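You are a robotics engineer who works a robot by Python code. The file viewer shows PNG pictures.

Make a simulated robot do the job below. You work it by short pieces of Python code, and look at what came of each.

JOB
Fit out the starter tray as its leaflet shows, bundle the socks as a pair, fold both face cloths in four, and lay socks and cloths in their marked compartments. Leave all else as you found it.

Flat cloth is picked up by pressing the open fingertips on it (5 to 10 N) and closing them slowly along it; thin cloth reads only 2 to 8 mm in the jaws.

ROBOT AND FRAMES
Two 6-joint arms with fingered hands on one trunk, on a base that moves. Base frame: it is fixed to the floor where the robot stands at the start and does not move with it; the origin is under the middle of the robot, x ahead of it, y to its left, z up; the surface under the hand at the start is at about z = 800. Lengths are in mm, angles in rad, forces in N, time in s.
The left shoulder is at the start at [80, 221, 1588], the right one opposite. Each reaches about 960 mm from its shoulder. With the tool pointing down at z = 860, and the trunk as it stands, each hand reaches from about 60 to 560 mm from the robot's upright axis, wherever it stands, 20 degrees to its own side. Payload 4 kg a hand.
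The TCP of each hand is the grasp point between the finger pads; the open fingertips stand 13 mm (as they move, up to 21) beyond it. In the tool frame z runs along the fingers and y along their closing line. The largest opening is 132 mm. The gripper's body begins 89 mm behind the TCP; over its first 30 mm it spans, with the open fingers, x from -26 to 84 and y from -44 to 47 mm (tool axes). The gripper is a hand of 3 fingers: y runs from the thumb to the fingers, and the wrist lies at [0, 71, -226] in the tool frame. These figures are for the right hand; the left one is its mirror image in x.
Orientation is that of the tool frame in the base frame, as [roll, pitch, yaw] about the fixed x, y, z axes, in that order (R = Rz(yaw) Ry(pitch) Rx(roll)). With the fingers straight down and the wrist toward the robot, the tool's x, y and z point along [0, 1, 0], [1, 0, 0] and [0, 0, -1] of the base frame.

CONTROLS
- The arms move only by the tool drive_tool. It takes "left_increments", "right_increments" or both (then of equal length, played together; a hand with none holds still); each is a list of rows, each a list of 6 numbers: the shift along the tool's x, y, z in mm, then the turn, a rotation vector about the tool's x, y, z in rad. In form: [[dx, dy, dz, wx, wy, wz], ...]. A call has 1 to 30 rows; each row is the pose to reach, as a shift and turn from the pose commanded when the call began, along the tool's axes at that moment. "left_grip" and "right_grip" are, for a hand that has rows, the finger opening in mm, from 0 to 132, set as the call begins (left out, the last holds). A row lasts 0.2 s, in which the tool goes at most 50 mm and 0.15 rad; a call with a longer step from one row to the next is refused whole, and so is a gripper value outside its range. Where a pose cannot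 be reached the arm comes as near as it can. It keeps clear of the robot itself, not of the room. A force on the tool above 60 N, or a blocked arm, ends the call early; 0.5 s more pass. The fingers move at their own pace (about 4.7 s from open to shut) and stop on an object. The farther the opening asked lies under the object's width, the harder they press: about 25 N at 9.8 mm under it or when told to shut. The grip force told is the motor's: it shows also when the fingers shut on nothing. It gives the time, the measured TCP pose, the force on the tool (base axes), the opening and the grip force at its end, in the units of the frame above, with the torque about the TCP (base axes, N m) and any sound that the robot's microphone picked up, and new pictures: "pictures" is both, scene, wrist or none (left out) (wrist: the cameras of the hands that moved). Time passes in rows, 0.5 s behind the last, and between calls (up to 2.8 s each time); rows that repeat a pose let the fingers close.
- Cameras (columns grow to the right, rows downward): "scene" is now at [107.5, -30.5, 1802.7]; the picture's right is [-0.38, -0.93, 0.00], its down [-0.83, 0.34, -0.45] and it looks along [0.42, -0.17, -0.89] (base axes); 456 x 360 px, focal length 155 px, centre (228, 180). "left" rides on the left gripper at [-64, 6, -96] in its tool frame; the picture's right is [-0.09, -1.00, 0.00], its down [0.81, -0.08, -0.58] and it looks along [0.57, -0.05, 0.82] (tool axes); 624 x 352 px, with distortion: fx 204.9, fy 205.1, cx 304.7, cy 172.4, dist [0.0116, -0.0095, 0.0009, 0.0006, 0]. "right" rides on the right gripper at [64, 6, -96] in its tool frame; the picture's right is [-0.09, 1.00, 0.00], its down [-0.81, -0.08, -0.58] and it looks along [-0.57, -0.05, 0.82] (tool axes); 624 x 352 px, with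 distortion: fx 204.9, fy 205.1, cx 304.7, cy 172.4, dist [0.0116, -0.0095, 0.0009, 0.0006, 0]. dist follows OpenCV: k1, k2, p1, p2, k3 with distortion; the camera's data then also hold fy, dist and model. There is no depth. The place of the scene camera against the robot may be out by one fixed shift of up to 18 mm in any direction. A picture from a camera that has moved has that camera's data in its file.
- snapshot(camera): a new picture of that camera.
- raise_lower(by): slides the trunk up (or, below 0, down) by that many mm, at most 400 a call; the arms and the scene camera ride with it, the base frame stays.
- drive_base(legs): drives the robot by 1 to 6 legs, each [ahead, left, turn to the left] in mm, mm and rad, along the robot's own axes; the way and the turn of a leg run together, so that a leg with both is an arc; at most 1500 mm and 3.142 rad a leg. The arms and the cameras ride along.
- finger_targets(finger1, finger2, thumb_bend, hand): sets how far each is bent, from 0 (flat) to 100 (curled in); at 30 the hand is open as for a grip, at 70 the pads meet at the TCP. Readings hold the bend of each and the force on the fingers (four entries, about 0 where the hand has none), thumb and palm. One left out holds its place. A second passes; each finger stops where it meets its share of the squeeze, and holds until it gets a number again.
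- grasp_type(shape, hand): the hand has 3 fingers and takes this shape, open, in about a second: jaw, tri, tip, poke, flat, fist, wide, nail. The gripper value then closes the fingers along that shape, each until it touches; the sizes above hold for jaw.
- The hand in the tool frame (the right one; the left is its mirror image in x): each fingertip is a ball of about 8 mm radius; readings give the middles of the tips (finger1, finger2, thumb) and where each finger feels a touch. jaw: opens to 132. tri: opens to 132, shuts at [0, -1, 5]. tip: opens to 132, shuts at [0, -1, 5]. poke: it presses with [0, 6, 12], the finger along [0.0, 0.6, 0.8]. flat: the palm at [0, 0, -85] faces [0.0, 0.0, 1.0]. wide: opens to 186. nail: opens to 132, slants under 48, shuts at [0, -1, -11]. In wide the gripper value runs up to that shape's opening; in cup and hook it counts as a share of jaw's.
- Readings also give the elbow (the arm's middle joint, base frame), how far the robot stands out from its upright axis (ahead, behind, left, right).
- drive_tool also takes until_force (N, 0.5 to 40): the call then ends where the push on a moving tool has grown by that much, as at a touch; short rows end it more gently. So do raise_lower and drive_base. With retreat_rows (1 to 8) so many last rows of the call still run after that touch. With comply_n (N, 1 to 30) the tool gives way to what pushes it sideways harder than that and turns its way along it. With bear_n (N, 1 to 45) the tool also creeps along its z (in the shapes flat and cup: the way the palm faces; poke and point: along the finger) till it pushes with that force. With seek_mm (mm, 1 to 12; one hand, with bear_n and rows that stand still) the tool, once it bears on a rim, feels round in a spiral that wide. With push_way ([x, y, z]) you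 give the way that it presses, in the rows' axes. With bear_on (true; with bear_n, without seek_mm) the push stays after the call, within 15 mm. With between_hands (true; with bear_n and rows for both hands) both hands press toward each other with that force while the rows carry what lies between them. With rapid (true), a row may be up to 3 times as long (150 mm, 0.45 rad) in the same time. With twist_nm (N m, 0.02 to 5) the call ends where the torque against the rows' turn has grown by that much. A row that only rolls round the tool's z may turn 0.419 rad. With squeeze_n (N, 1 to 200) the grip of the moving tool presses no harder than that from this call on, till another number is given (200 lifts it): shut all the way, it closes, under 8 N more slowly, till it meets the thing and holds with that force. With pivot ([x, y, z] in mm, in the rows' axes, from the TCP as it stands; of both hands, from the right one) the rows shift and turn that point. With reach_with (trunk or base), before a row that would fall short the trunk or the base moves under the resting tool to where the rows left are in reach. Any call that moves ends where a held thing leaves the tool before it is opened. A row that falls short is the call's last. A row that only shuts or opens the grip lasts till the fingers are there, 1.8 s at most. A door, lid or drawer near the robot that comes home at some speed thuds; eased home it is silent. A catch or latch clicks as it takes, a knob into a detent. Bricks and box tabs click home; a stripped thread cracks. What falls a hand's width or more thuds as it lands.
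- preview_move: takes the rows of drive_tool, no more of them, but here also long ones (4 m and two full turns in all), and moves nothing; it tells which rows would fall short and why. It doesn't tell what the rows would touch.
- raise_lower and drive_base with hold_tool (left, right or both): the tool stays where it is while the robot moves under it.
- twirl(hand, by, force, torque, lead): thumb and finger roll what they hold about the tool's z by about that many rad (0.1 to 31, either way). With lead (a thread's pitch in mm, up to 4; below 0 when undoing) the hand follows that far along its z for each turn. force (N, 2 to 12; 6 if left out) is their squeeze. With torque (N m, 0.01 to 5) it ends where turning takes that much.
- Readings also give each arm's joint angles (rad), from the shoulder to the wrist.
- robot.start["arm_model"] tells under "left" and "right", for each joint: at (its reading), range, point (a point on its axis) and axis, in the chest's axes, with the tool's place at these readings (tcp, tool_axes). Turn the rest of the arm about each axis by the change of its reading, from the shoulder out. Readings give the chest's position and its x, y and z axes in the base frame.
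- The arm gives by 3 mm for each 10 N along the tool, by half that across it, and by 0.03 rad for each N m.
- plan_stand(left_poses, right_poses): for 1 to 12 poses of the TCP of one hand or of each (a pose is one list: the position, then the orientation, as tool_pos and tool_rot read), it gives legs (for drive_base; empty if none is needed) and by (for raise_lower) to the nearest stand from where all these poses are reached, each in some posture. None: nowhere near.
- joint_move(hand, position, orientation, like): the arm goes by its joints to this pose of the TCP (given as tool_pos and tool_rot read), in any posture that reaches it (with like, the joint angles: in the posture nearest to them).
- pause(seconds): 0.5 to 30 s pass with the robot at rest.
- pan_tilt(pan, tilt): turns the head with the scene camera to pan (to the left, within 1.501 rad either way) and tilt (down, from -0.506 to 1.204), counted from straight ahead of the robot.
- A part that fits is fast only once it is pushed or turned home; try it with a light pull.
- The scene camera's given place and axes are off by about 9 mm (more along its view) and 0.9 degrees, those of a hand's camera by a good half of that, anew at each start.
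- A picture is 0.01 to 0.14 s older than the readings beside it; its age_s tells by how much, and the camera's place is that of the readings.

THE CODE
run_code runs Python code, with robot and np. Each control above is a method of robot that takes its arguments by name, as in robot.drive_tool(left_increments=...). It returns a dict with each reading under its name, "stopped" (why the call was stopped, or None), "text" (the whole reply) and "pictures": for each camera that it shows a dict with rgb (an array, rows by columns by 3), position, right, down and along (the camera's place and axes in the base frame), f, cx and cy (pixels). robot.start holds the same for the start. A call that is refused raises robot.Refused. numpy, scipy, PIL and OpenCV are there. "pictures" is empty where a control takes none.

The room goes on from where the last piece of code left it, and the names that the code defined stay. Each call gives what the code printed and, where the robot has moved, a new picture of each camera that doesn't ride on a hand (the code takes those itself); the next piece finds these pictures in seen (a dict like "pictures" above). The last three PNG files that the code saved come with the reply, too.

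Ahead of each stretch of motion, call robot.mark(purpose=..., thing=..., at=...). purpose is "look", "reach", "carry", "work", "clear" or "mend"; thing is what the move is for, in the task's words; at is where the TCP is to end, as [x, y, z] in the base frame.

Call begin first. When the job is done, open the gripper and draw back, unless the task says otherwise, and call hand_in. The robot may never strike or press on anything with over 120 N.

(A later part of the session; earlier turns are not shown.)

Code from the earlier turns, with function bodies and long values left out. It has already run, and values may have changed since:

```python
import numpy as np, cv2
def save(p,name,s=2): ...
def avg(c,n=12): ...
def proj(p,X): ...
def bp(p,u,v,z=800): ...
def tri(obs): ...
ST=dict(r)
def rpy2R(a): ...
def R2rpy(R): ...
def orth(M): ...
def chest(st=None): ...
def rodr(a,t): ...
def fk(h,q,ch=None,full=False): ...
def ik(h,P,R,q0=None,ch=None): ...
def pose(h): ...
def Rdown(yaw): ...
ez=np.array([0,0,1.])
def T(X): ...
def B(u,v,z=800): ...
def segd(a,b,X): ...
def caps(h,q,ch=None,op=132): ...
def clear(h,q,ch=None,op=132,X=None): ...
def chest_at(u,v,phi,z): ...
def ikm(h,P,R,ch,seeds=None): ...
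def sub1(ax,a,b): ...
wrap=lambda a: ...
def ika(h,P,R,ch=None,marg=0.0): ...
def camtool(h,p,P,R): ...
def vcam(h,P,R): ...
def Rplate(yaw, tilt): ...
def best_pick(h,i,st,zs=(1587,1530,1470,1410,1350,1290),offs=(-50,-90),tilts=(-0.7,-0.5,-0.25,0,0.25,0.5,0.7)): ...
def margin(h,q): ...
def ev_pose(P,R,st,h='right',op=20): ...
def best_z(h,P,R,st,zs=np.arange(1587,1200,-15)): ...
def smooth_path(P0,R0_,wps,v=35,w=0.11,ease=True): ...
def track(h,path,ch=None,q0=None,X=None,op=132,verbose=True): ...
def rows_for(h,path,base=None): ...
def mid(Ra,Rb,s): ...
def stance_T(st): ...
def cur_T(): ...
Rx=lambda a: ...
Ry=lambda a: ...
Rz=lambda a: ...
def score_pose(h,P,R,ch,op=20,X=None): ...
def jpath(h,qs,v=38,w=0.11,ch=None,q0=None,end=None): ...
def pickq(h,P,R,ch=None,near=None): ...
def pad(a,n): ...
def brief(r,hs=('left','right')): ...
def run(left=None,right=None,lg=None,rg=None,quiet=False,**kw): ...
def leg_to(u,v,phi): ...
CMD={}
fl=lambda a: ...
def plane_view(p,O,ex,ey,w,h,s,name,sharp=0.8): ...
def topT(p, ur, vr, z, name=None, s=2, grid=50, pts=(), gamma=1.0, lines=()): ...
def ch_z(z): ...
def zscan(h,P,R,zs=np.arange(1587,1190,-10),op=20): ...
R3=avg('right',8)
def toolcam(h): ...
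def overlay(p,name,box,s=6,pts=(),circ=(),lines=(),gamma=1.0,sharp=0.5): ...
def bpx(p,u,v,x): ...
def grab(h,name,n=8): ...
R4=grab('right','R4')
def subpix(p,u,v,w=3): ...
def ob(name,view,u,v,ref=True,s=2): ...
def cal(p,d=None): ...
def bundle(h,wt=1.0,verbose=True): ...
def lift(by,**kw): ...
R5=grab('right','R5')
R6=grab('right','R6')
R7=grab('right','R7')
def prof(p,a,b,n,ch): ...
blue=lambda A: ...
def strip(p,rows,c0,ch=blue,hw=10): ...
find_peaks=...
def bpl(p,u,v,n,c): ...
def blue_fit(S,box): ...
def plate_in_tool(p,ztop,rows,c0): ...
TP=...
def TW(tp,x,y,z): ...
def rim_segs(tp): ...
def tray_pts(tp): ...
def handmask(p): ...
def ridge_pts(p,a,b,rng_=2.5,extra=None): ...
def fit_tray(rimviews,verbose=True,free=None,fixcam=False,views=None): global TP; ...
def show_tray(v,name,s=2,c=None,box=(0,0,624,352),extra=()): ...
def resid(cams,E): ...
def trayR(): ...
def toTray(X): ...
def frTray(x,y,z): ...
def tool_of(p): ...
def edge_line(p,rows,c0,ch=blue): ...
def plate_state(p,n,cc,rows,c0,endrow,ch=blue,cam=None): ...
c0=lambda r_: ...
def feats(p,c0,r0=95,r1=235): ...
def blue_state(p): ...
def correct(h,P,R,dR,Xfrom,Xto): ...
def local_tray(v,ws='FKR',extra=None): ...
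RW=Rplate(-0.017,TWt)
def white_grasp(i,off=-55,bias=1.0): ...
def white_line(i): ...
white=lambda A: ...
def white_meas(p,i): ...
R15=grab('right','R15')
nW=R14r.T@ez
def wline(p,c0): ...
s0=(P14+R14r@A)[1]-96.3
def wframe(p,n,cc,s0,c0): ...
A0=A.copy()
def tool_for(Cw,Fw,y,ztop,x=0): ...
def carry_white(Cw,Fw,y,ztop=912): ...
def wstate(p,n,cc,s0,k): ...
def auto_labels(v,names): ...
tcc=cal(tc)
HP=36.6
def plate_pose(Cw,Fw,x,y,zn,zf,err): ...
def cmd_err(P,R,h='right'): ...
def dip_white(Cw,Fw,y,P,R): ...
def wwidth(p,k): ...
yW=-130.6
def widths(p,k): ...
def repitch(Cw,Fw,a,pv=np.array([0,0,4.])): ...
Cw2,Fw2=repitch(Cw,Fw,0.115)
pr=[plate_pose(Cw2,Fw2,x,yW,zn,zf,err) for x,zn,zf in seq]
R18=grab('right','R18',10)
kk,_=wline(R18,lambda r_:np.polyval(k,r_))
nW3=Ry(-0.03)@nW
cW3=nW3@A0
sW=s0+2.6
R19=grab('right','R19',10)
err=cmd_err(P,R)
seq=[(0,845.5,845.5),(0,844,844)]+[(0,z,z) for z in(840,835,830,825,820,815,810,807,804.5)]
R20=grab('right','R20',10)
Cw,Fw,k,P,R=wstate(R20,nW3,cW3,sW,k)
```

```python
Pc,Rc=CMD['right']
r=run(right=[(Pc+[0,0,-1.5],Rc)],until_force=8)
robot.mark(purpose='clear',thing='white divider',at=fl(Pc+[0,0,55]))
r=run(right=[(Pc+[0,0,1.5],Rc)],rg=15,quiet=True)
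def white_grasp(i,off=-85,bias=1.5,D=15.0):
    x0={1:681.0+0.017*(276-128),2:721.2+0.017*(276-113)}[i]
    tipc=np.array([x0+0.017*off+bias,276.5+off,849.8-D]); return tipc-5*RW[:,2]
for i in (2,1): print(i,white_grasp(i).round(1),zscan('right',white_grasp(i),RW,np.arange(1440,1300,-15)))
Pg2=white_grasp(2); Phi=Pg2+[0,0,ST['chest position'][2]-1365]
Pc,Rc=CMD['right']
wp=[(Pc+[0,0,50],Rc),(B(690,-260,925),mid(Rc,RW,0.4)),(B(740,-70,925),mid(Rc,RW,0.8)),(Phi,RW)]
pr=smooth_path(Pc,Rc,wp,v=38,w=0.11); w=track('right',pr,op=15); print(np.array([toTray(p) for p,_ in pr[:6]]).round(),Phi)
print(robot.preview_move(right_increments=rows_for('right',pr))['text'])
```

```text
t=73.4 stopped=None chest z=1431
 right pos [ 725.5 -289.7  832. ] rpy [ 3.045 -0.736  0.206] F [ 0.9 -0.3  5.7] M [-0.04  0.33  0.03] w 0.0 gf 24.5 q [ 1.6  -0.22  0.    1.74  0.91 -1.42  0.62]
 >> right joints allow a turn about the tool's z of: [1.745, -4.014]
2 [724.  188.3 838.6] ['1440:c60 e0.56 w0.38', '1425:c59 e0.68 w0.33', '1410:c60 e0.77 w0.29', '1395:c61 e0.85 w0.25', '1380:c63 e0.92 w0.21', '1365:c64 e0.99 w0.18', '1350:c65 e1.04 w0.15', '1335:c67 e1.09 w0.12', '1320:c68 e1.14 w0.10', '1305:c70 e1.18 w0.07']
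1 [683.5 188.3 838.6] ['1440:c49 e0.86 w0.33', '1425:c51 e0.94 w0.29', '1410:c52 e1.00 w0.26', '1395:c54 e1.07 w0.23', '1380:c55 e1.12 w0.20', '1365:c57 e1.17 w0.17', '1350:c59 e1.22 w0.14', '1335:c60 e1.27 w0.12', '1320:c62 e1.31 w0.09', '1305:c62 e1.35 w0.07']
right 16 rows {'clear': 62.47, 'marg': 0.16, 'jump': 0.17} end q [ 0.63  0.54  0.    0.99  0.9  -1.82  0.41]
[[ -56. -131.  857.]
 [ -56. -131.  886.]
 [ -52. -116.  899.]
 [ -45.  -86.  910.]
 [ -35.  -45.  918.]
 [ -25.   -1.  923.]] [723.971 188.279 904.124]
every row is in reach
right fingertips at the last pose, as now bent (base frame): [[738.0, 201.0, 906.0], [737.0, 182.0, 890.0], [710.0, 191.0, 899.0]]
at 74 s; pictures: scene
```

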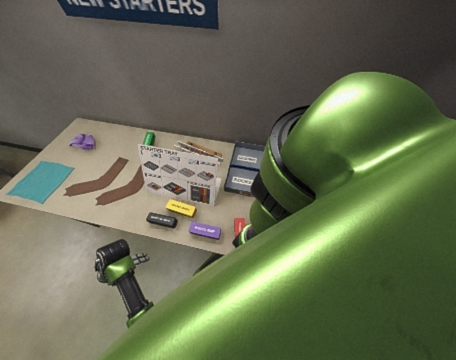

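```python
def to_rack(i):
    Pg=white_grasp(i); Pc,Rc=CMD['right']
    wp=[(Pc+[0,0,50],Rc),(B(690,min(-200,T(Pc)[1]+150),920),mid(Rc,RW,0.45)),(B(T(Pg)[0]-20,-70,910),mid(Rc,RW,0.85)),(Pg+[0,0,30],RW)]
    pr=smooth_path(Pc,Rc,wp,v=38,w=0.11); w=track('right',pr,op=15); assert w and w['clear']>30
    robot.mark(purpose='reach',thing='white divider',at=fl(Pg))
    run(right=pr); return Pg
Pg=to_rack(2)
R21=grab('right','R21'); Xw,sl=white_meas(R21,2); xw=np.interp(191,Xw[::-1,1],Xw[::-1,0]); print(Xw,sl,xw)
overlay(R21,'a.png',(0,0,624,352),2,lines=[proj(cal(R21),white_line(i)) for i in(1,2)])
```

```text
right 17 rows {'clear': 61.23, 'marg': 0.13, 'jump': 0.22} end q [ 0.63  0.57  0.    0.83  0.88 -1.74  0.31]
t=78.3 stopped=None chest z=1431
 right pos [724.2 187.1 866.2] rpy [ 3.142 -0.696  1.555] F [ 2.  -0.4  0.4] M [0.04 0.24 0.13] w 14.8 gf 0.1 q [ 0.64  0.55  0.    0.87  0.88 -1.76  0.31]
 >> right joints allow a turn about the tool's z of: [2.443, -3.491]
[[724.197 295.116 849.8  ]
 [720.778 122.152 849.8  ]] 0.019770016431391146 722.1387230659686
at 78 s; pictures: scene, a.png
```

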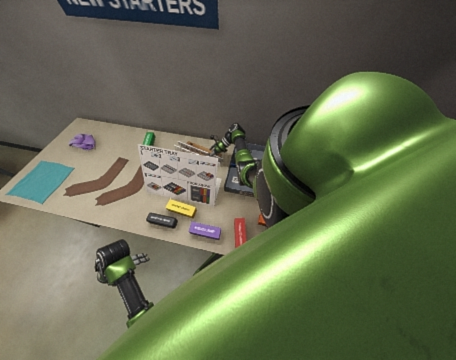

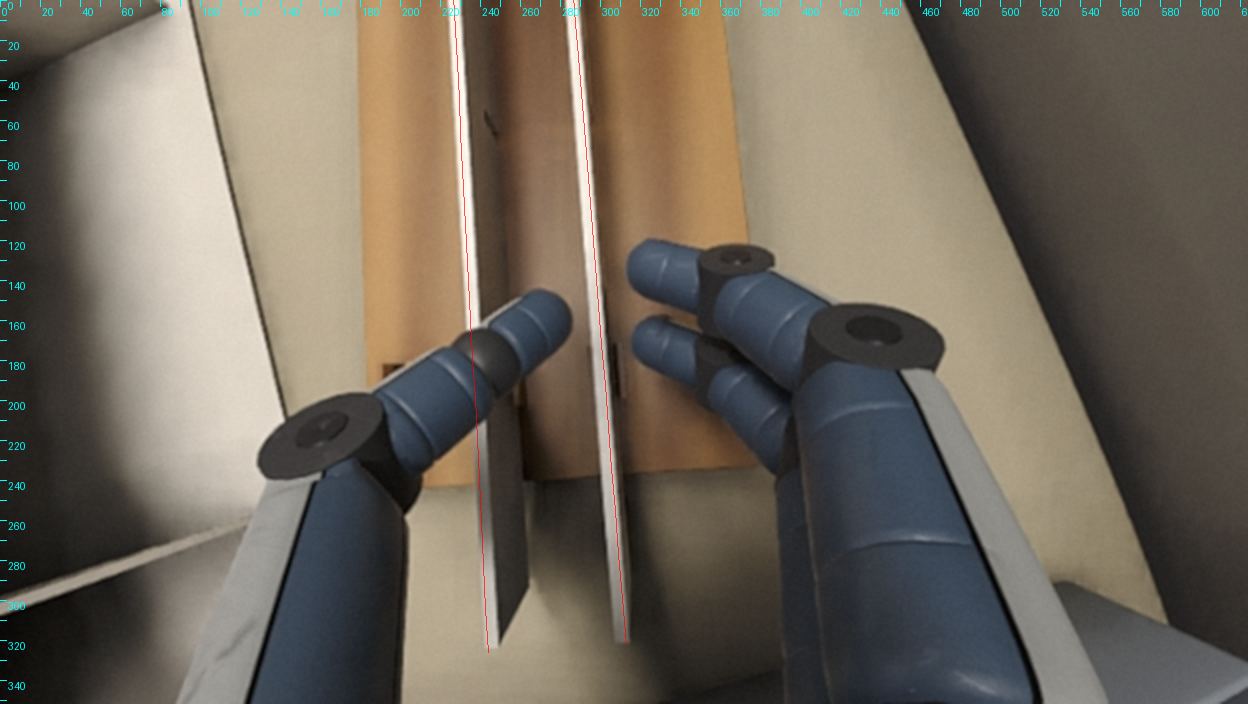

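```python
c5=cal(R5); c4=cal(R4); c7=cal(R7); c6_=cal(R6)
overlay(R4,'a.png',(370,10,460,75),10); overlay(R6,'b.png',(405,0,540,70),8)
print(tri([(c4,386.3,57),(c6_,432.3,55.3)]),tri([(c4,388,23.7),(c6_,435.5,9.5)]))
print('ends',bp(cal(R21),310.5,321,849.8),bp(cal(R21),246.5,323.7,849.8),tri([(cal(R3),321.2,63.2),(cal(R15),273.5,318.3),(cal(R21),310.5,321)]))
```

```text
(array([715.443, 165.644, 826.8  ]), [array([-0. ,  0.1]), array([ 0. , -0.1])]) (array([718.307, 187.034, 821.025]), [array([0. , 0.2]), array([ 0. , -0.2])])
ends [720.055  96.657 849.8  ] [682.208  97.423 849.8  ] (array([720.212,  96.574, 849.732]), [array([0.1, 0.1]), array([-0.3, -0.1]), array([0.3, 0.1])])
at 78 s; pictures: a.png, b.png
```

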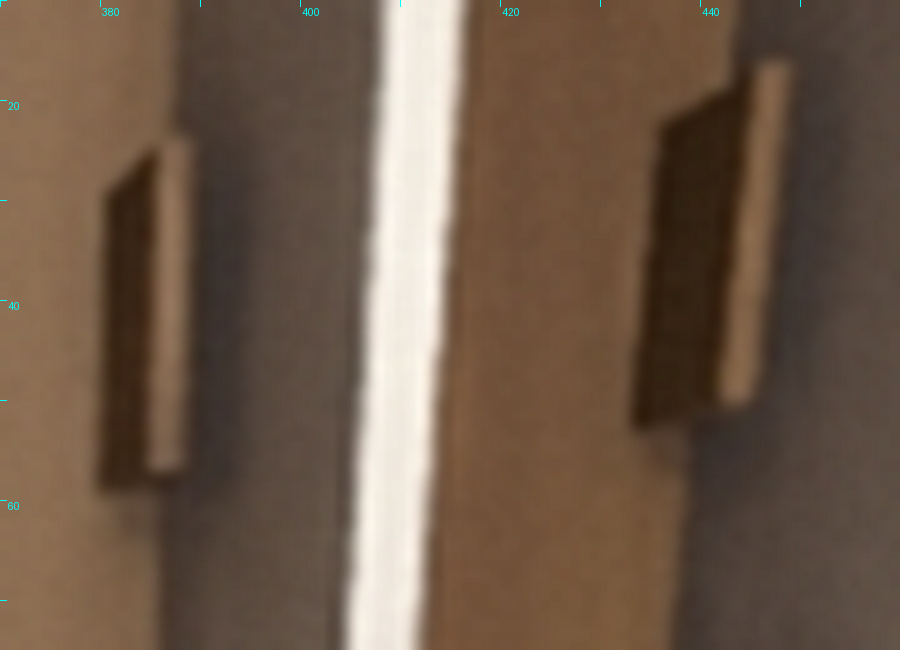

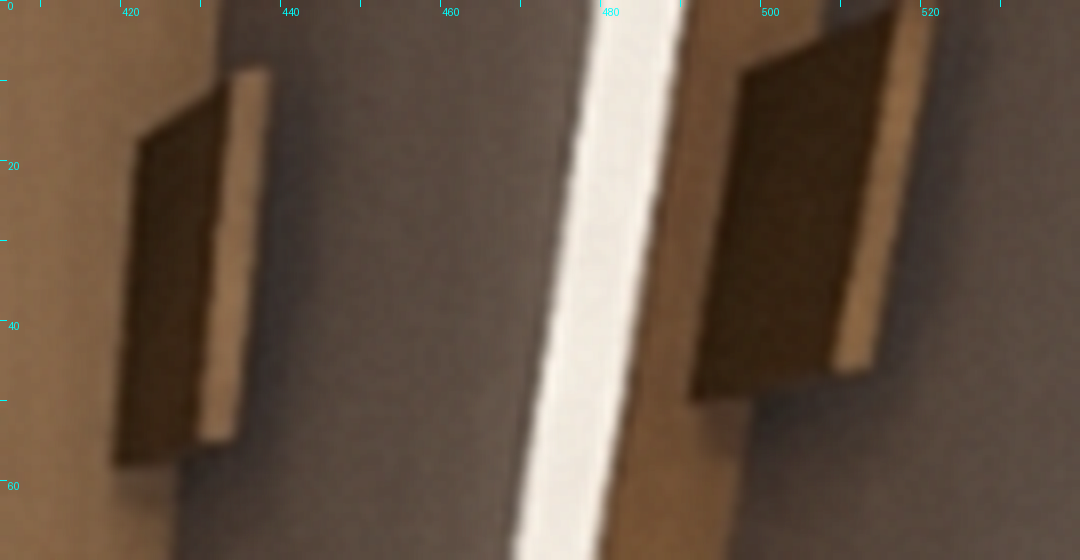

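```python
OFFW=-112
def take_white(i,Xw):
    xw=np.interp(276.5+OFFW,Xw[::-1,1],Xw[::-1,0]); P,R=pose('right'); Pc,Rc=CMD['right']; e=Pc-P
    Pg=white_grasp(i,OFFW); Pg[0]=xw+1.5; Pg[:2]+=e[:2]
    robot.mark(purpose='reach',thing='white divider',at=fl(Pg))
    pr=smooth_path(Pc,Rc,[(Pg+[0,0,19],Rc)],v=14,ease=False)+[(Pg+[0,0,z],Rc) for z in(14,9,4,0)]
    r=run(right=pr,until_force=4); print(ST['right_finger forces'])
    assert r['stopped'] is None and max(ST['right_finger forces'])<1.5
    pa=grab('right','Wa%d'%i)
    r=run(right=[(Pg+[-1.5,0,0],Rc)]*3,rg=0,squeeze_n=25); print(ST['right_finger forces'],ST['right_fingertips'])
    pb=grab('right','Wb%d'%i); return pa,pb
Wa,Wb=take_white(2,Xw)
overlay(Wa,'a.png',(200,0,420,352),3); overlay(Wb,'b.png',(200,0,420,352),3)
```

```text
t=80.7 stopped=None chest z=1431
 right pos [723.7 162.6 836.4] rpy [ 3.142 -0.696  1.553] F [ 2.3 -0.6  0.8] M [0.04 0.27 0.16] w 14.8 gf 0.1 q [ 0.68  0.53  0.    0.8   0.86 -1.74  0.23]
 >> right joints allow a turn about the tool's z of: [2.443, -3.316]
[0.0, 0.0, 0.0, 0.0, 0.1, 0.0]
t=82.6 stopped=None chest z=1430
 right pos [722.3 161.9 836. ] rpy [ 3.141 -0.695  1.553] F [ 1.9 -0.5 -1.2] M [-0.03  0.2   0.09] w 1.2 gf 25.0 q [ 0.68  0.52  0.    0.82  0.86 -1.74  0.24]
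 >> right joints allow a turn about the tool's z of: [2.443, -3.316]
[11.7, 12.2, 0.1, 0.0, 23.8, 0.0] [[12.1, 6.7, 5.7], [-12.2, 7.1, 5.0], [-0.1, -8.1, 3.2]]
at 83 s; pictures: scene, a.png, b.png
```

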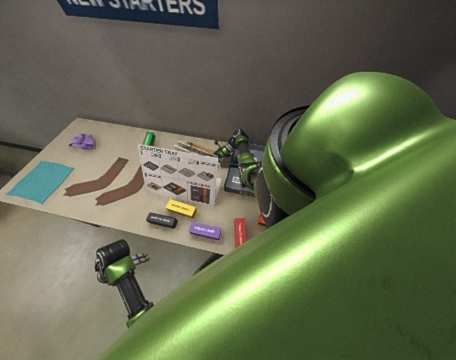

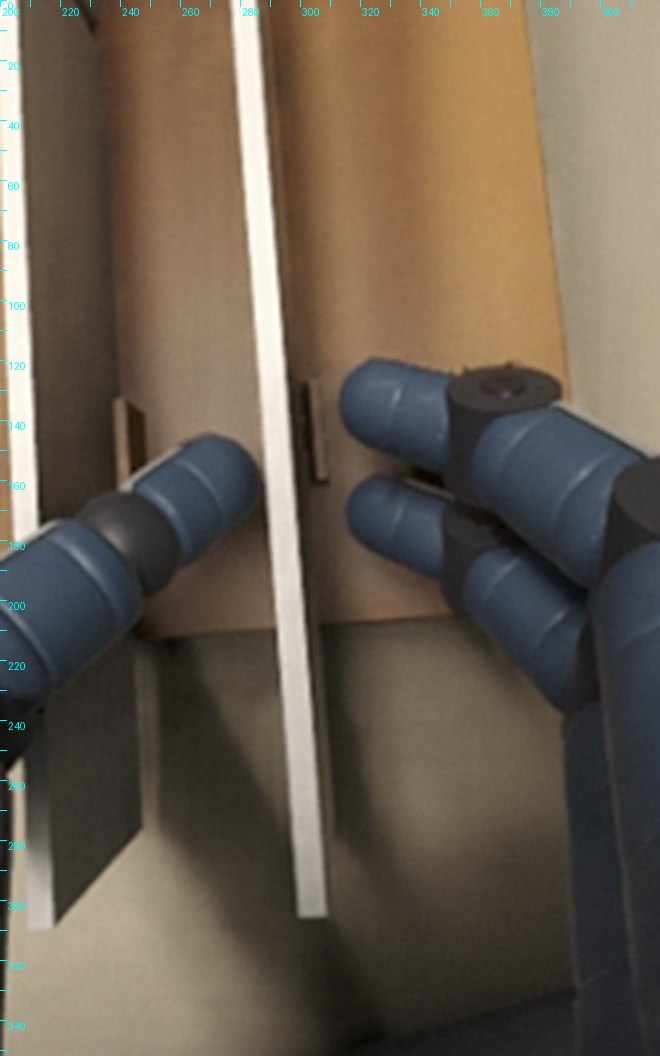

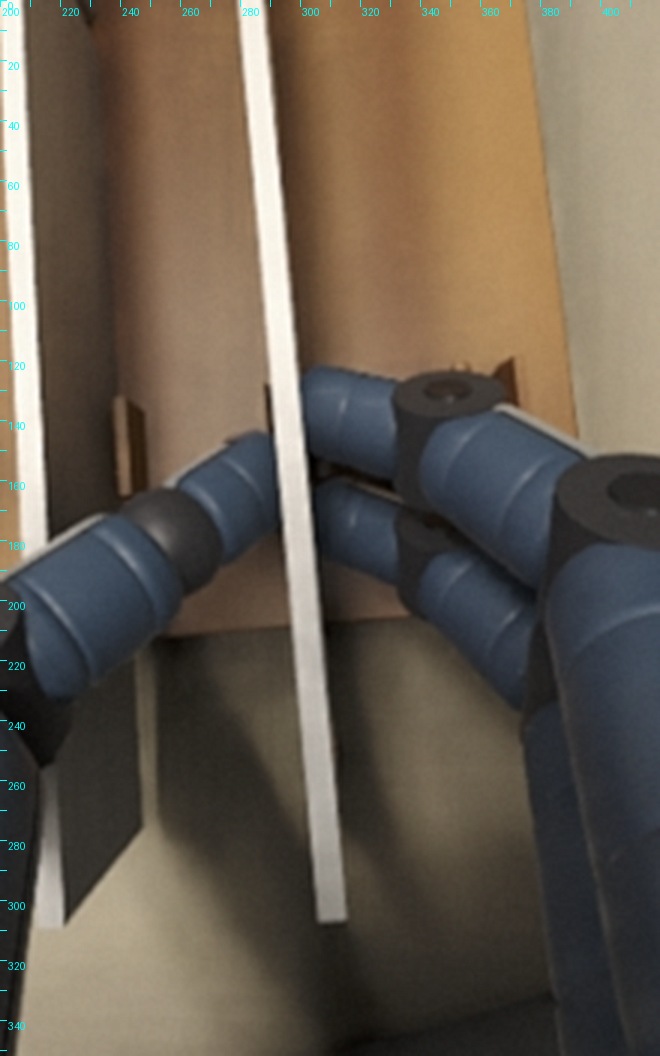

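```python
def endrow(p,k,r0=280,r1=345,ch=white):
    y,t=prof(p,(np.polyval(k,r0),r0),(np.polyval(k,r1),r1),int((r1-r0)*10)+1,ch); g=np.gradient(y); rr=r0+(r1-r0)*t
    pk,_=find_peaks(np.abs(g),height=0.8); return [(float(round(rr[i],1)),float(round(g[i],1))) for i in pk]
def lift_white(i,y):
    robot.mark(purpose='carry',thing='white divider',at=fl(frTray(-115,y,830)))
    Pc,Rc=CMD['right']
    r=run(right=[(Pc+[0,0,z],Rc) for z in(4,12,25,45,68,85,90)]); print(ST['right_finger forces'],ST['right_fingertips'])
    return grab('right','Wc%d'%i,10)
Wc=lift_white(2,TP['y2'])
ka,_=wline(Wa,lambda r_:282+0.072*r_); kb,_=wline(Wb,lambda r_:284+0.087*r_); print(ka,kb,endrow(Wa,ka),endrow(Wb,kb))
print('end before',bp(cal(Wa),np.polyval(ka,305.3),305.3,849.8))
save(Wc,'a.png',2); S10=avg('scene',16)
```

```text
t=84.6 stopped=None chest z=1431
 right pos [722.1 162.4 927.4] rpy [ 3.141 -0.695  1.553] F [ 1.4 -0.6  0.3] M [0.   0.16 0.05] w 1.6 gf 25.1 q [ 0.67  0.46  0.    1.19  0.93 -1.93  0.48]
 >> right joints allow a turn about the tool's z of: [2.443, -0.349]
[11.6, 12.0, 0.0, 0.1, 23.5, 0.0] [[12.1, 6.7, 5.7], [-12.2, 7.1, 5.0], [-0.1, -8.1, 3.2]]
[  0.076 281.142] [  0.089 283.626] [(281.9, -1.1), (286.8, -0.9), (294.9, -0.8), (300.9, -0.9), (305.8, -14.2), (308.3, 0.8)] [(284.8, -1.2), (293.9, -1.2), (296.8, -1.1), (307.2, -12.7), (311.8, -0.9)]
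end before [720.542  96.558 849.8  ]
at 85 s; pictures: scene, a.png
```

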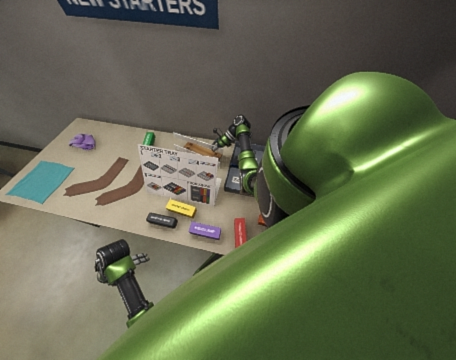

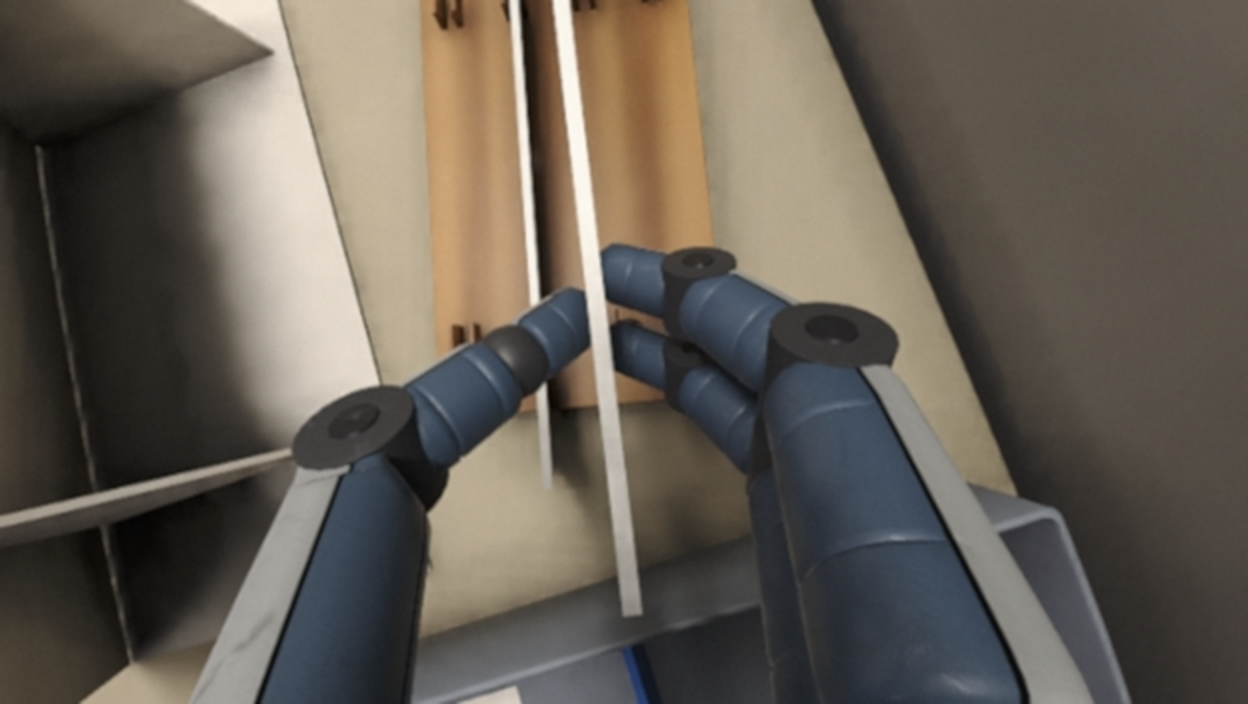

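```python
def setup_white(Wb,Wc,S,sag=0.0,name='a.png'):
    Pb,Rb_=tool_of(Wb); n=Rb_.T@ez; cc=n@(Rb_.T@(np.array([Pb[0],Pb[1],849.8])-Pb))
    kb,sb=wline(Wb,lambda r_:284+0.087*r_); kc,sc=wline(Wc,lambda r_:280+0.118*r_)
    A=bpl(tcc,np.polyval(kc,150),150,n,cc); n2=Ry(-sag)@n; c2=n2@A
    er=min(endrow(Wc,kc),key=lambda a:a[1])[0]
    E_=bpl(tcc,np.polyval(kc,er),er,n2,c2); s=np.linalg.norm(A-E_)
    Cw,Fw,k=wframe(Wc,n2,c2,s,lambda r_:np.polyval(kc,r_)); P,R=tool_of(Wc)
    ends=np.array([P+R@(Cw+j*180*Fw[:,0]) for j in(-1,1)])
    print('endrow',er,'s',s,'ends',ends.round(1),'wid',np.polyfit(sb[:,0]-150,sb[:,2]-sb[:,1],1)*[100,1],np.polyfit(sc[:,0]-150,sc[:,2]-sc[:,1],1)*[100,1])
    off=np.array([[-2.7,0.2],[-1.8,1.1]])
    overlay(S,name,(160,105,250,165),14,lines=[proj(S,ends)+off,proj(S,ends-[0,0,37])+off,proj(S,white_line(1)[[0,-1]])+off])
    return n2,c2,s,k,Cw,Fw
nW3,cW3,sW,k,Cw,Fw=setup_white(Wb,Wc,S10,0.0)
```

```text
endrow 308.0 s 71.08074097101921 ends [[724.1  95.  941.3]
 [717.6 455.  941.4]] wid [0.375 9.217] [0.462 9.118]
at 85 s; pictures: a.png
```

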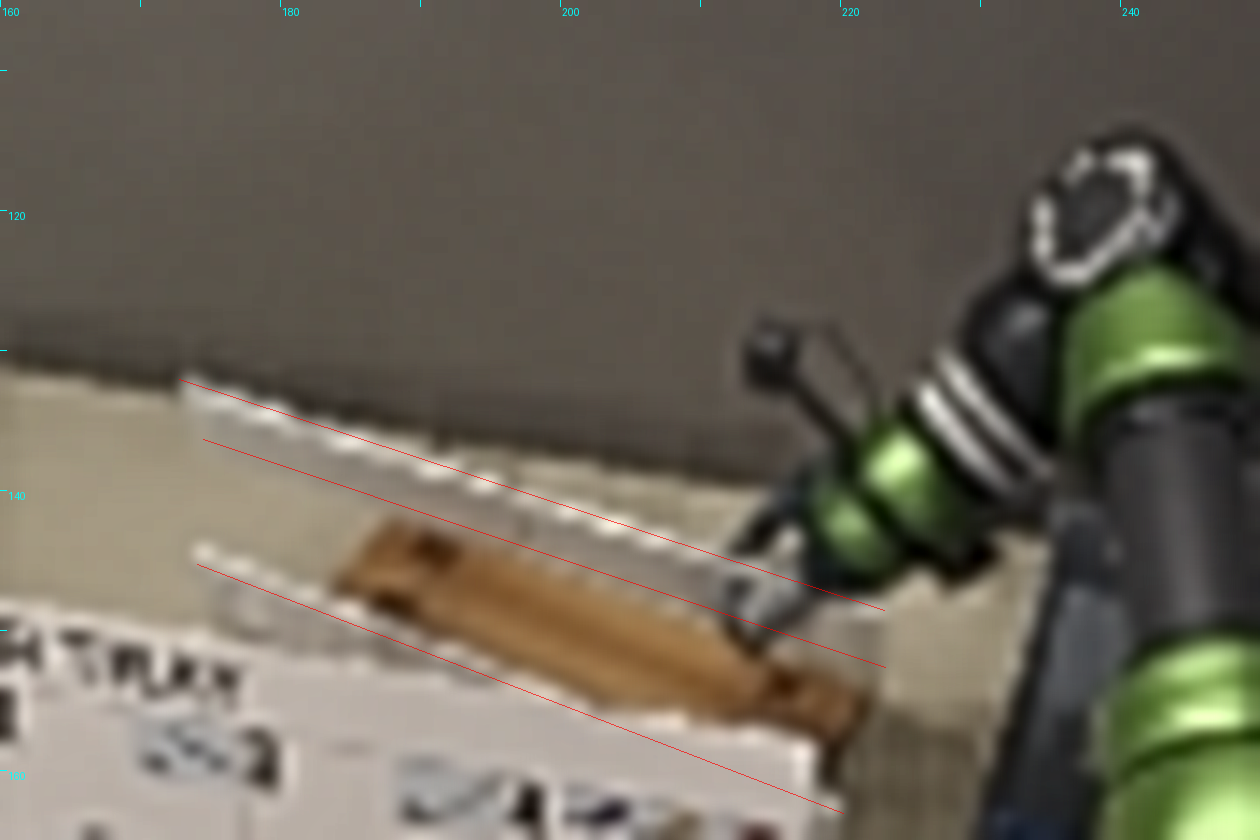

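```python
nW3,cW3,sW,k,Cw,Fw=setup_white(Wb,Wc,S10,0.028,'c.png')
def carry_white(Cw,Fw,y,ztop=908):
    Pt,Rt=tool_for(Cw,Fw,y,ztop); Pc,Rc=CMD['right']; C0=T(Pc+Rc@Cw); C1=T(Pt+Rt@Cw); wp=[]
    for sv,su,sr in((0.35,0.55,0.22),(0.72,0.95,0.62)):
        R=mid(Rc,Rt,sr); C=B(C0[0]+su*(C1[0]-C0[0]),C0[1]+sv*(C1[1]-C0[1]),C0[2]+sv*sv*(C1[2]-C0[2])+6); wp.append((C-R@Cw,R))
    pr=smooth_path(Pc,Rc,wp+[(Pt,Rt)],v=36,w=0.10); w=track('right',pr,op=10); assert w and w['clear']>30
    far=np.array([T(P+R@(Cw+180*Fw[:,0])) for P,R in pr]); near=np.array([T(P+R@(Cw-180*Fw[:,0])) for P,R in pr])
    print('far u',far[:,0].round(),'\nnear u',near[:,0].round(),'\nnear v',near[:,1].round(),'minz',far[:,2].min(),near[:,2].min()); assert far[:,0].max()<895
    pv=robot.preview_move(right_increments=rows_for('right',pr))['text']; print(pv[:200]); assert pv.startswith('every')
    return pr
pr=carry_white(Cw,Fw,-66.7); r=run(right=pr); print(ST['right_finger forces'],ST['right_fingertips'])
Wd=grab('right','Wd2',10); Cw,Fw,k,P,R=wstate(Wd,nW3,cW3,sW,k); print(endrow(Wd,k),endrow(Wd,k,ch=lambda A:3*(A[...,0]-A[...,2])),widths(Wd,k)[:6])
show_tray('Wd2','a.png',2); overlay(Wd,'b.png',(270,250,370,345),9,pts=proj(cal(Wd),np.array(list(tray_pts(TP).values()))),lines=[proj(cal(Wd),np.linspace(*rim_segs(TP)['F'],40))],gamma=0.7)
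```

```text
endrow 308.0 s 70.04769585526381 ends [[724.3  96.1 943.2]
 [716.9 455.9 933.3]] wid [0.375 9.217] [0.462 9.118]
right 17 rows {'clear': 86.71, 'marg': -0.0, 'jump': 0.14} end q [ 1.51 -0.44  0.    2.1   0.88 -1.47  0.76]
far u [799. 803. 807. 811. 814. 823. 832. 839. 846. 853. 861. 870. 877. 882. 884. 884. 883.] 
near u [718. 700. 683. 667. 650. 633. 613. 594. 576. 561. 551. 544. 537. 532. 528. 524. 523.] 
near v [ -80. -113. -145. -175. -203. -228. -252. -273. -293. -310. -325. -338. -349. -359. -366. -372. -373.] minz 908.0 908.0
every row is in reach
right fingertips at the last pose, as now bent (base frame): [[669.0, -244.0, 897.0], [652.0, -248.0, 881.0], [656.0, -231.0, 890.0]]
t=88.7 stopped=None chest z=1431
 right pos [ 655.2 -239.6  893.9] rpy [ 3.041 -0.727  0.25 ] F [ 1.8  0.6 -0.1] M [-0.06  0.33  0.  ] w 1.6 gf 24.3 q [ 1.53 -0.44  0.    2.1   0.89 -1.48  0.74]
 >> right joints allow a turn about the tool's z of: [1.745, -2.269]
[12.0, 12.2, 0.0, 0.1, 24.1, 0.0] [[12.1, 6.7, 5.7], [-12.1, 6.2, 4.7], [-0.1, -8.1, 3.2]]
k [  0.12  279.644] near [-180.7  -66.5  907.6] far [179.3 -64.4 908.8] up [-0.003 -0.001  1.   ]
[(283.3, -4.4), (287.6, -1.3), (298.0, -0.8), (308.0, 8.8)] [(307.3, 2.7), (308.7, 2.4), (336.0, 0.9)] [(3, 8.5, 0.1), (30, 9.6, 0.0), (60, 9.7, -0.0), (100, 8.8, 0.0), (195, 9.5, -0.0), (230, 9.9, 0.0)]
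at 89 s; pictures: scene, c.png, a.png, b.png
```

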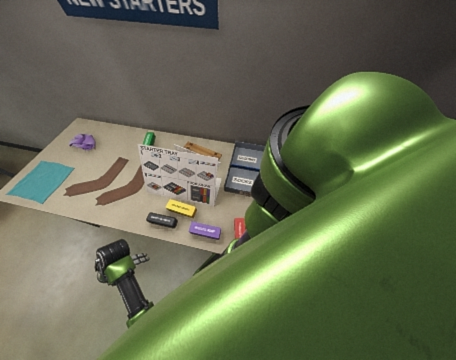

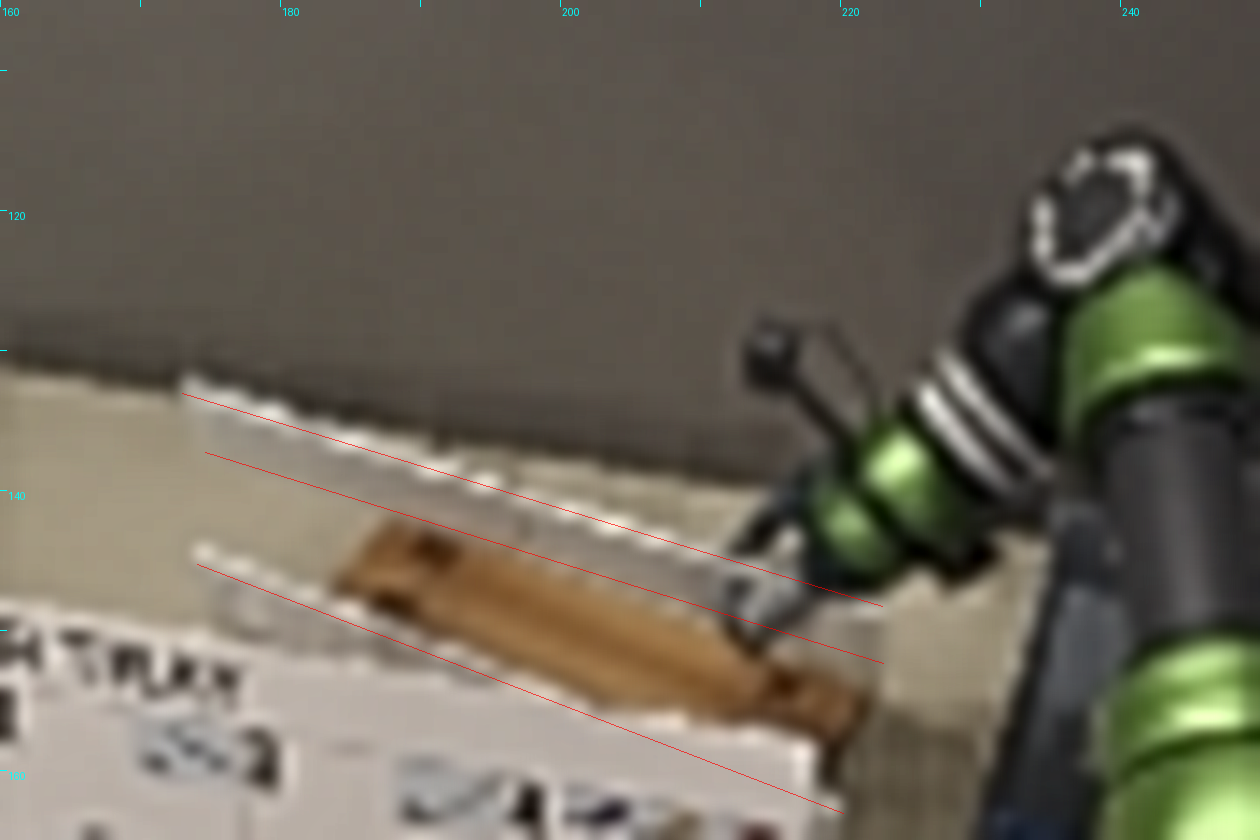

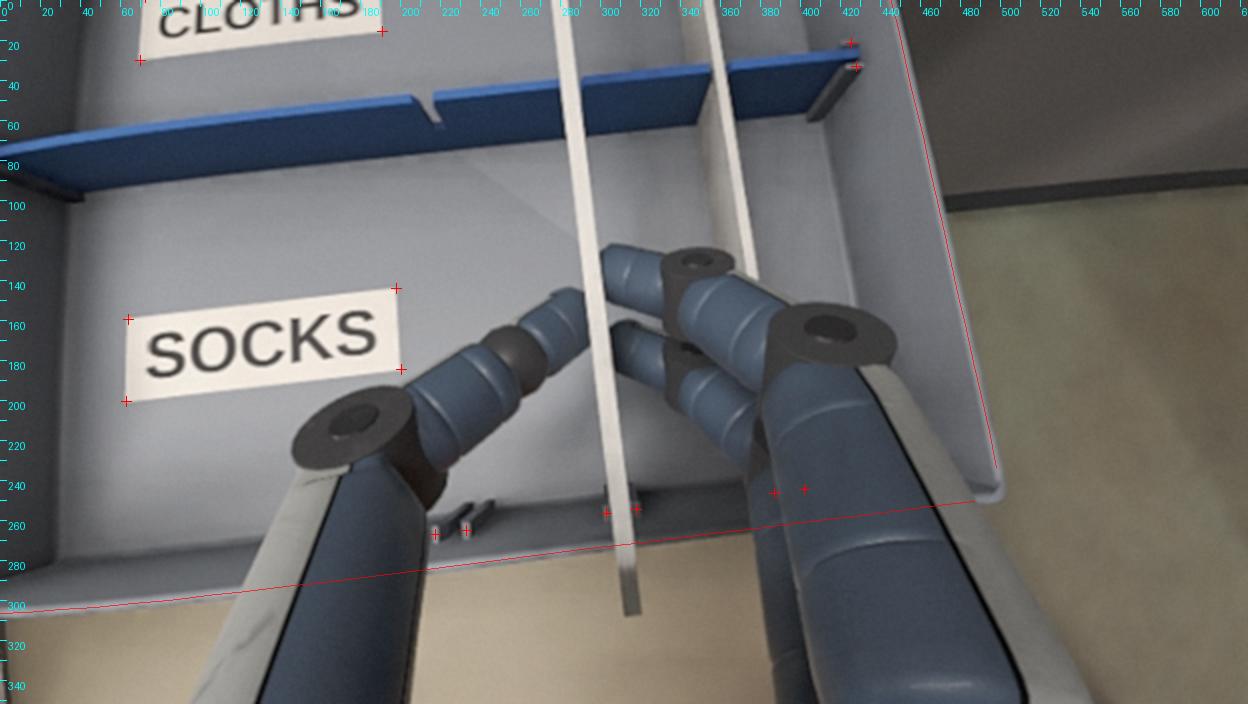

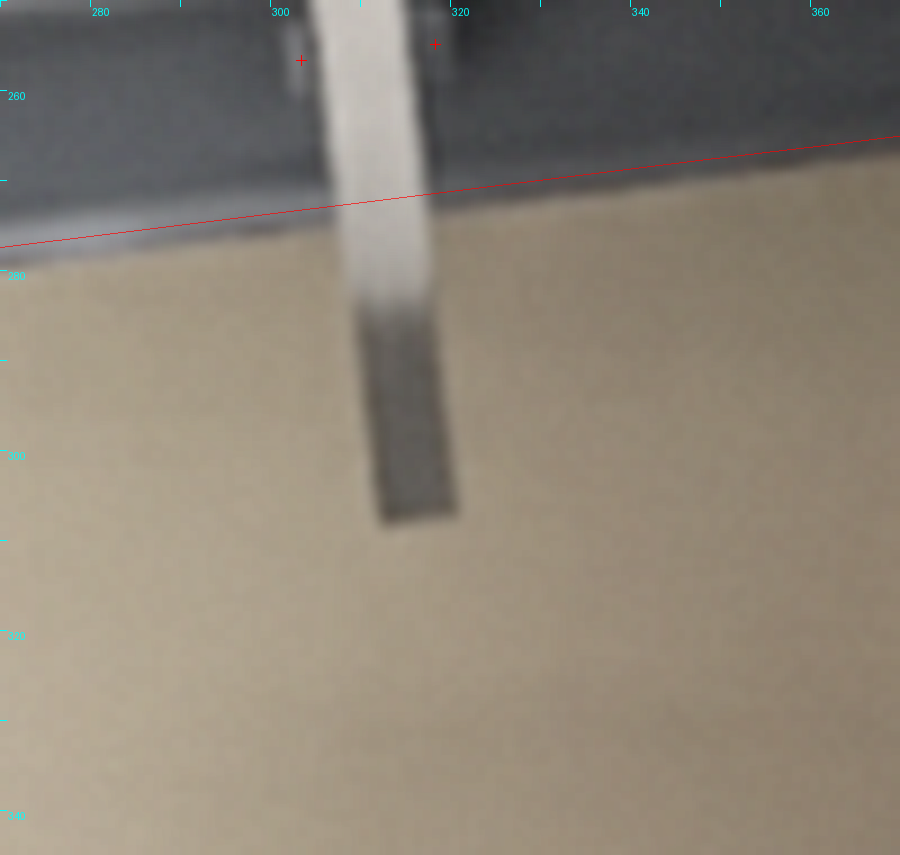

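```python
def dip_white(Cw,Fw,y,P,R):
    err=cmd_err(P,R)
    seq=[(1.6,868,873),(1.6,862,869),(1.6,855,865),(-0.3,853,864),(-0.5,850,858),(-0.2,846,847)]
    robot.mark(purpose='work',thing='white divider',at=fl(plate_pose(Cw,Fw,0,y,807,807,(0,np.eye(3)))[0]))
    return run(right=[plate_pose(Cw,Fw,x,y,zn,zf,err) for x,zn,zf in seq],until_force=3.5)
yW=-66.7
r=dip_white(Cw,Fw,yW,P,R); print(ST['right_finger forces'])
We=grab('right','We2',10); Cw,Fw,k,P,R=wstate(We,nW3,cW3,sW,k); print(endrow(We,k),widths(We,k)[:6])
overlay(We,'b.png',(270,250,370,345),9,pts=proj(cal(We),np.array(list(tray_pts(TP).values()))),lines=[proj(cal(We),np.linspace(*rim_segs(TP)['F'],40))],gamma=0.7)
```

```text
t=91.3 stopped=None chest z=1431
 right pos [ 656.4 -239.6  867.1] rpy [ 3.037 -0.723  0.246] F [1.  0.1 0.6] M [-0.03  0.3   0.03] w 1.6 gf 24.8 q [ 1.52 -0.44  0.    2.02  0.89 -1.43  0.7 ]
 >> right joints allow a turn about the tool's z of: [1.571, -2.269]
[11.9, 12.3, 0.0, 0.0, 24.1, 0.0]
k [  0.12  279.657] near [-179.6  -66.2  881. ] far [180.4 -67.1 880.8] up [0.001 0.002 1.   ]
[(281.0, -2.8), (283.6, -3.5), (308.0, 7.5), (312.3, 1.0)] [(3, 9.6, -0.2), (30, 9.6, -0.1), (60, 8.8, 0.0), (100, 8.8, 0.0), (195, 9.6, 0.0), (230, 10.0, 0.1)]
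at 91 s; pictures: scene, b.png
```

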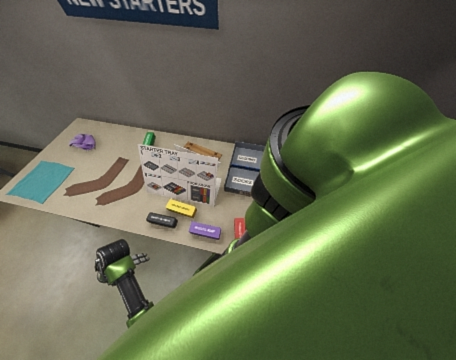

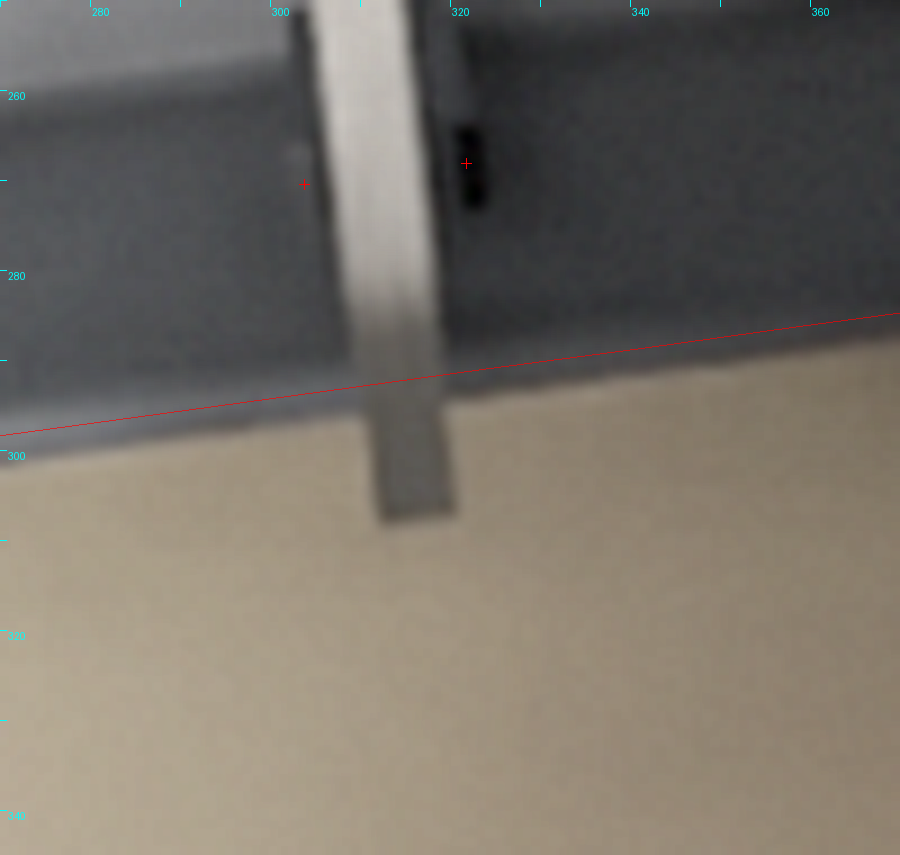

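```python
def seat_white(Cw,Fw,y,P,R):
    err=cmd_err(P,R)
    seq=[(0,z,z) for z in(843,839,834,829,824,819,814,810,806,803.5)]
    return run(right=[plate_pose(Cw,Fw,x,y,zn,zf,err) for x,zn,zf in seq],until_force=6)
r=seat_white(Cw,Fw,yW,P,R); print(ST['right_finger forces'])
Wf=grab('right','Wf2',10); Cw,Fw,k,P,R=wstate(Wf,nW3,cW3,sW,k); print(endrow(Wf,k)); show_tray('Wf2','a.png',2)
```

```text
t=93.7 stopped=None chest z=1431
 right pos [ 656.2 -240.2  827.9] rpy [ 3.037 -0.725  0.246] F [0.9 0.8 3.2] M [-0.07  0.26 -0.03] w 1.6 gf 25.3 q [ 1.52 -0.42  0.    1.89  0.91 -1.36  0.61]
 >> right joints allow a turn about the tool's z of: [1.571, -2.443]
[12.2, 12.3, 0.0, 0.1, 24.6, 0.0]
k [  0.12  279.637] near [-179.8  -66.9  841.5] far [180.2 -67.4 842. ] up [-0.001  0.003  1.   ]
[(281.2, -3.8), (283.8, -3.1), (286.6, -1.0), (308.1, -2.5), (339.8, -1.1)]
at 94 s; pictures: scene, a.png
```

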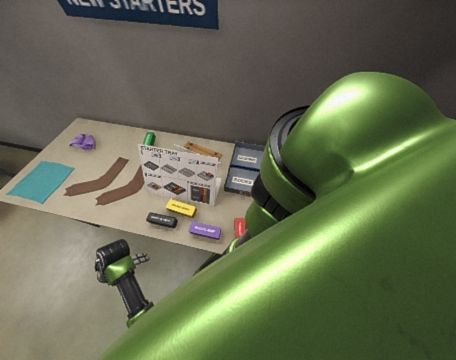

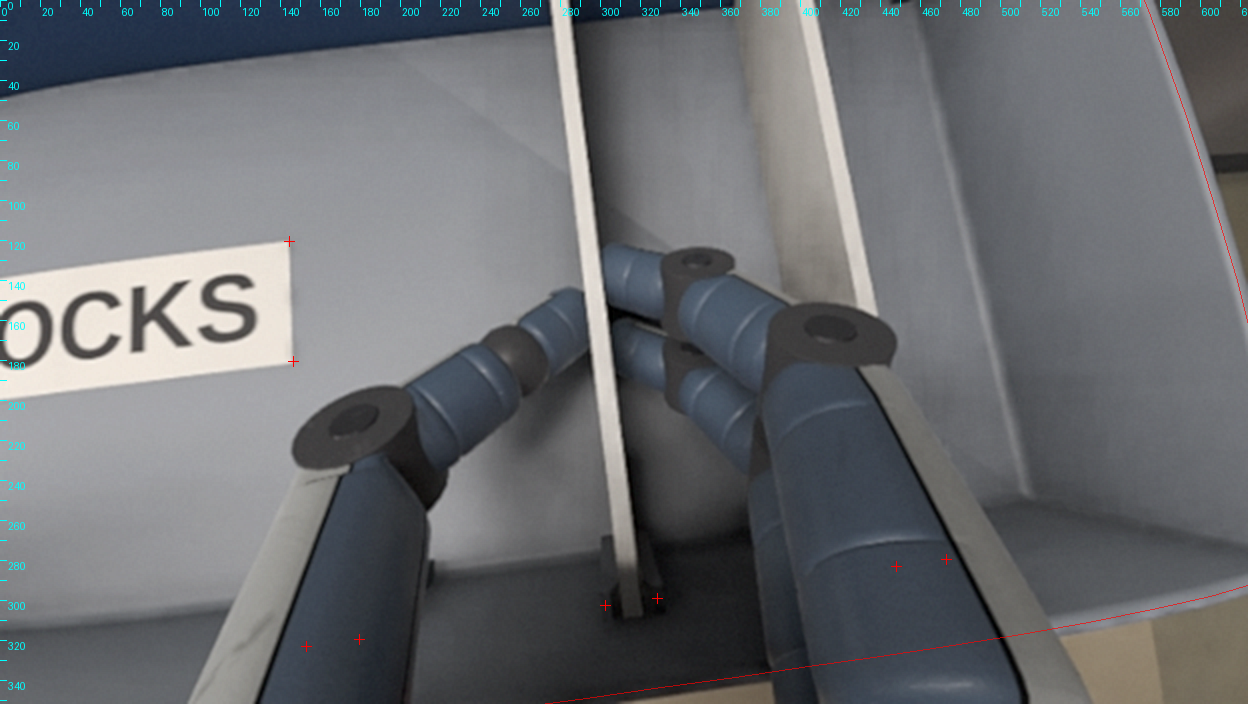

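```python
Pc,Rc=CMD['right']
robot.mark(purpose='clear',thing='white divider',at=fl(Pc+[0,0,55]))
r=run(right=[(Pc+[0,0,1.0],Rc)],rg=15,quiet=True)
Pg=white_grasp(1,OFFW); print(zscan('right',Pg,RW,[1431]),zscan('right',Pg+[0,0,90],RW,[1431,1460,1480]))
Pc,Rc=CMD['right']
wp=[(Pc+[0,0,55],Rc),(B(660,-230,905),mid(Rc,RW,0.4)),(B(700,-80,895),mid(Rc,RW,0.82)),(Pg+[0,0,30],RW)]
pr=smooth_path(Pc,Rc,wp,v=38,w=0.11); w=track('right',pr,op=15); assert w and w['clear']>30 and w['marg']>0.03
robot.mark(purpose='reach',thing='white divider',at=fl(Pg))
run(right=pr)
R22=grab('right','R22'); Xw,sl=white_meas(R22,1); print(Xw,sl)
overlay(R22,'a.png',(0,0,624,352),2,lines=[proj(cal(R22),white_line(1))])
```

```text
['1431:c67 e0.99 w0.25'] ['1431:c65 e1.32 w0.08', '1460:c68 e1.23 w0.13', '1480:c70 e1.16 w0.17']
right 16 rows {'clear': 67.11, 'marg': 0.16, 'jump': 0.15} end q [ 0.64  0.39  0.    1.12  0.9  -1.82  0.39]
t=99.0 stopped=None chest z=1431
 right pos [683.7 161.  866.4] rpy [-3.141 -0.702  1.55 ] F [ 1.4 -0.4  0.4] M [0.02 0.17 0.08] w 14.4 gf 0.1 q [ 0.64  0.37  0.    1.15  0.9  -1.82  0.4 ]
 >> right joints allow a turn about the tool's z of: [2.443, -3.491]
[[686.181 269.139 849.8  ]
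 [682.83   95.946 849.8  ]] 0.019348565176665056
at 99 s; pictures: scene, a.png
```

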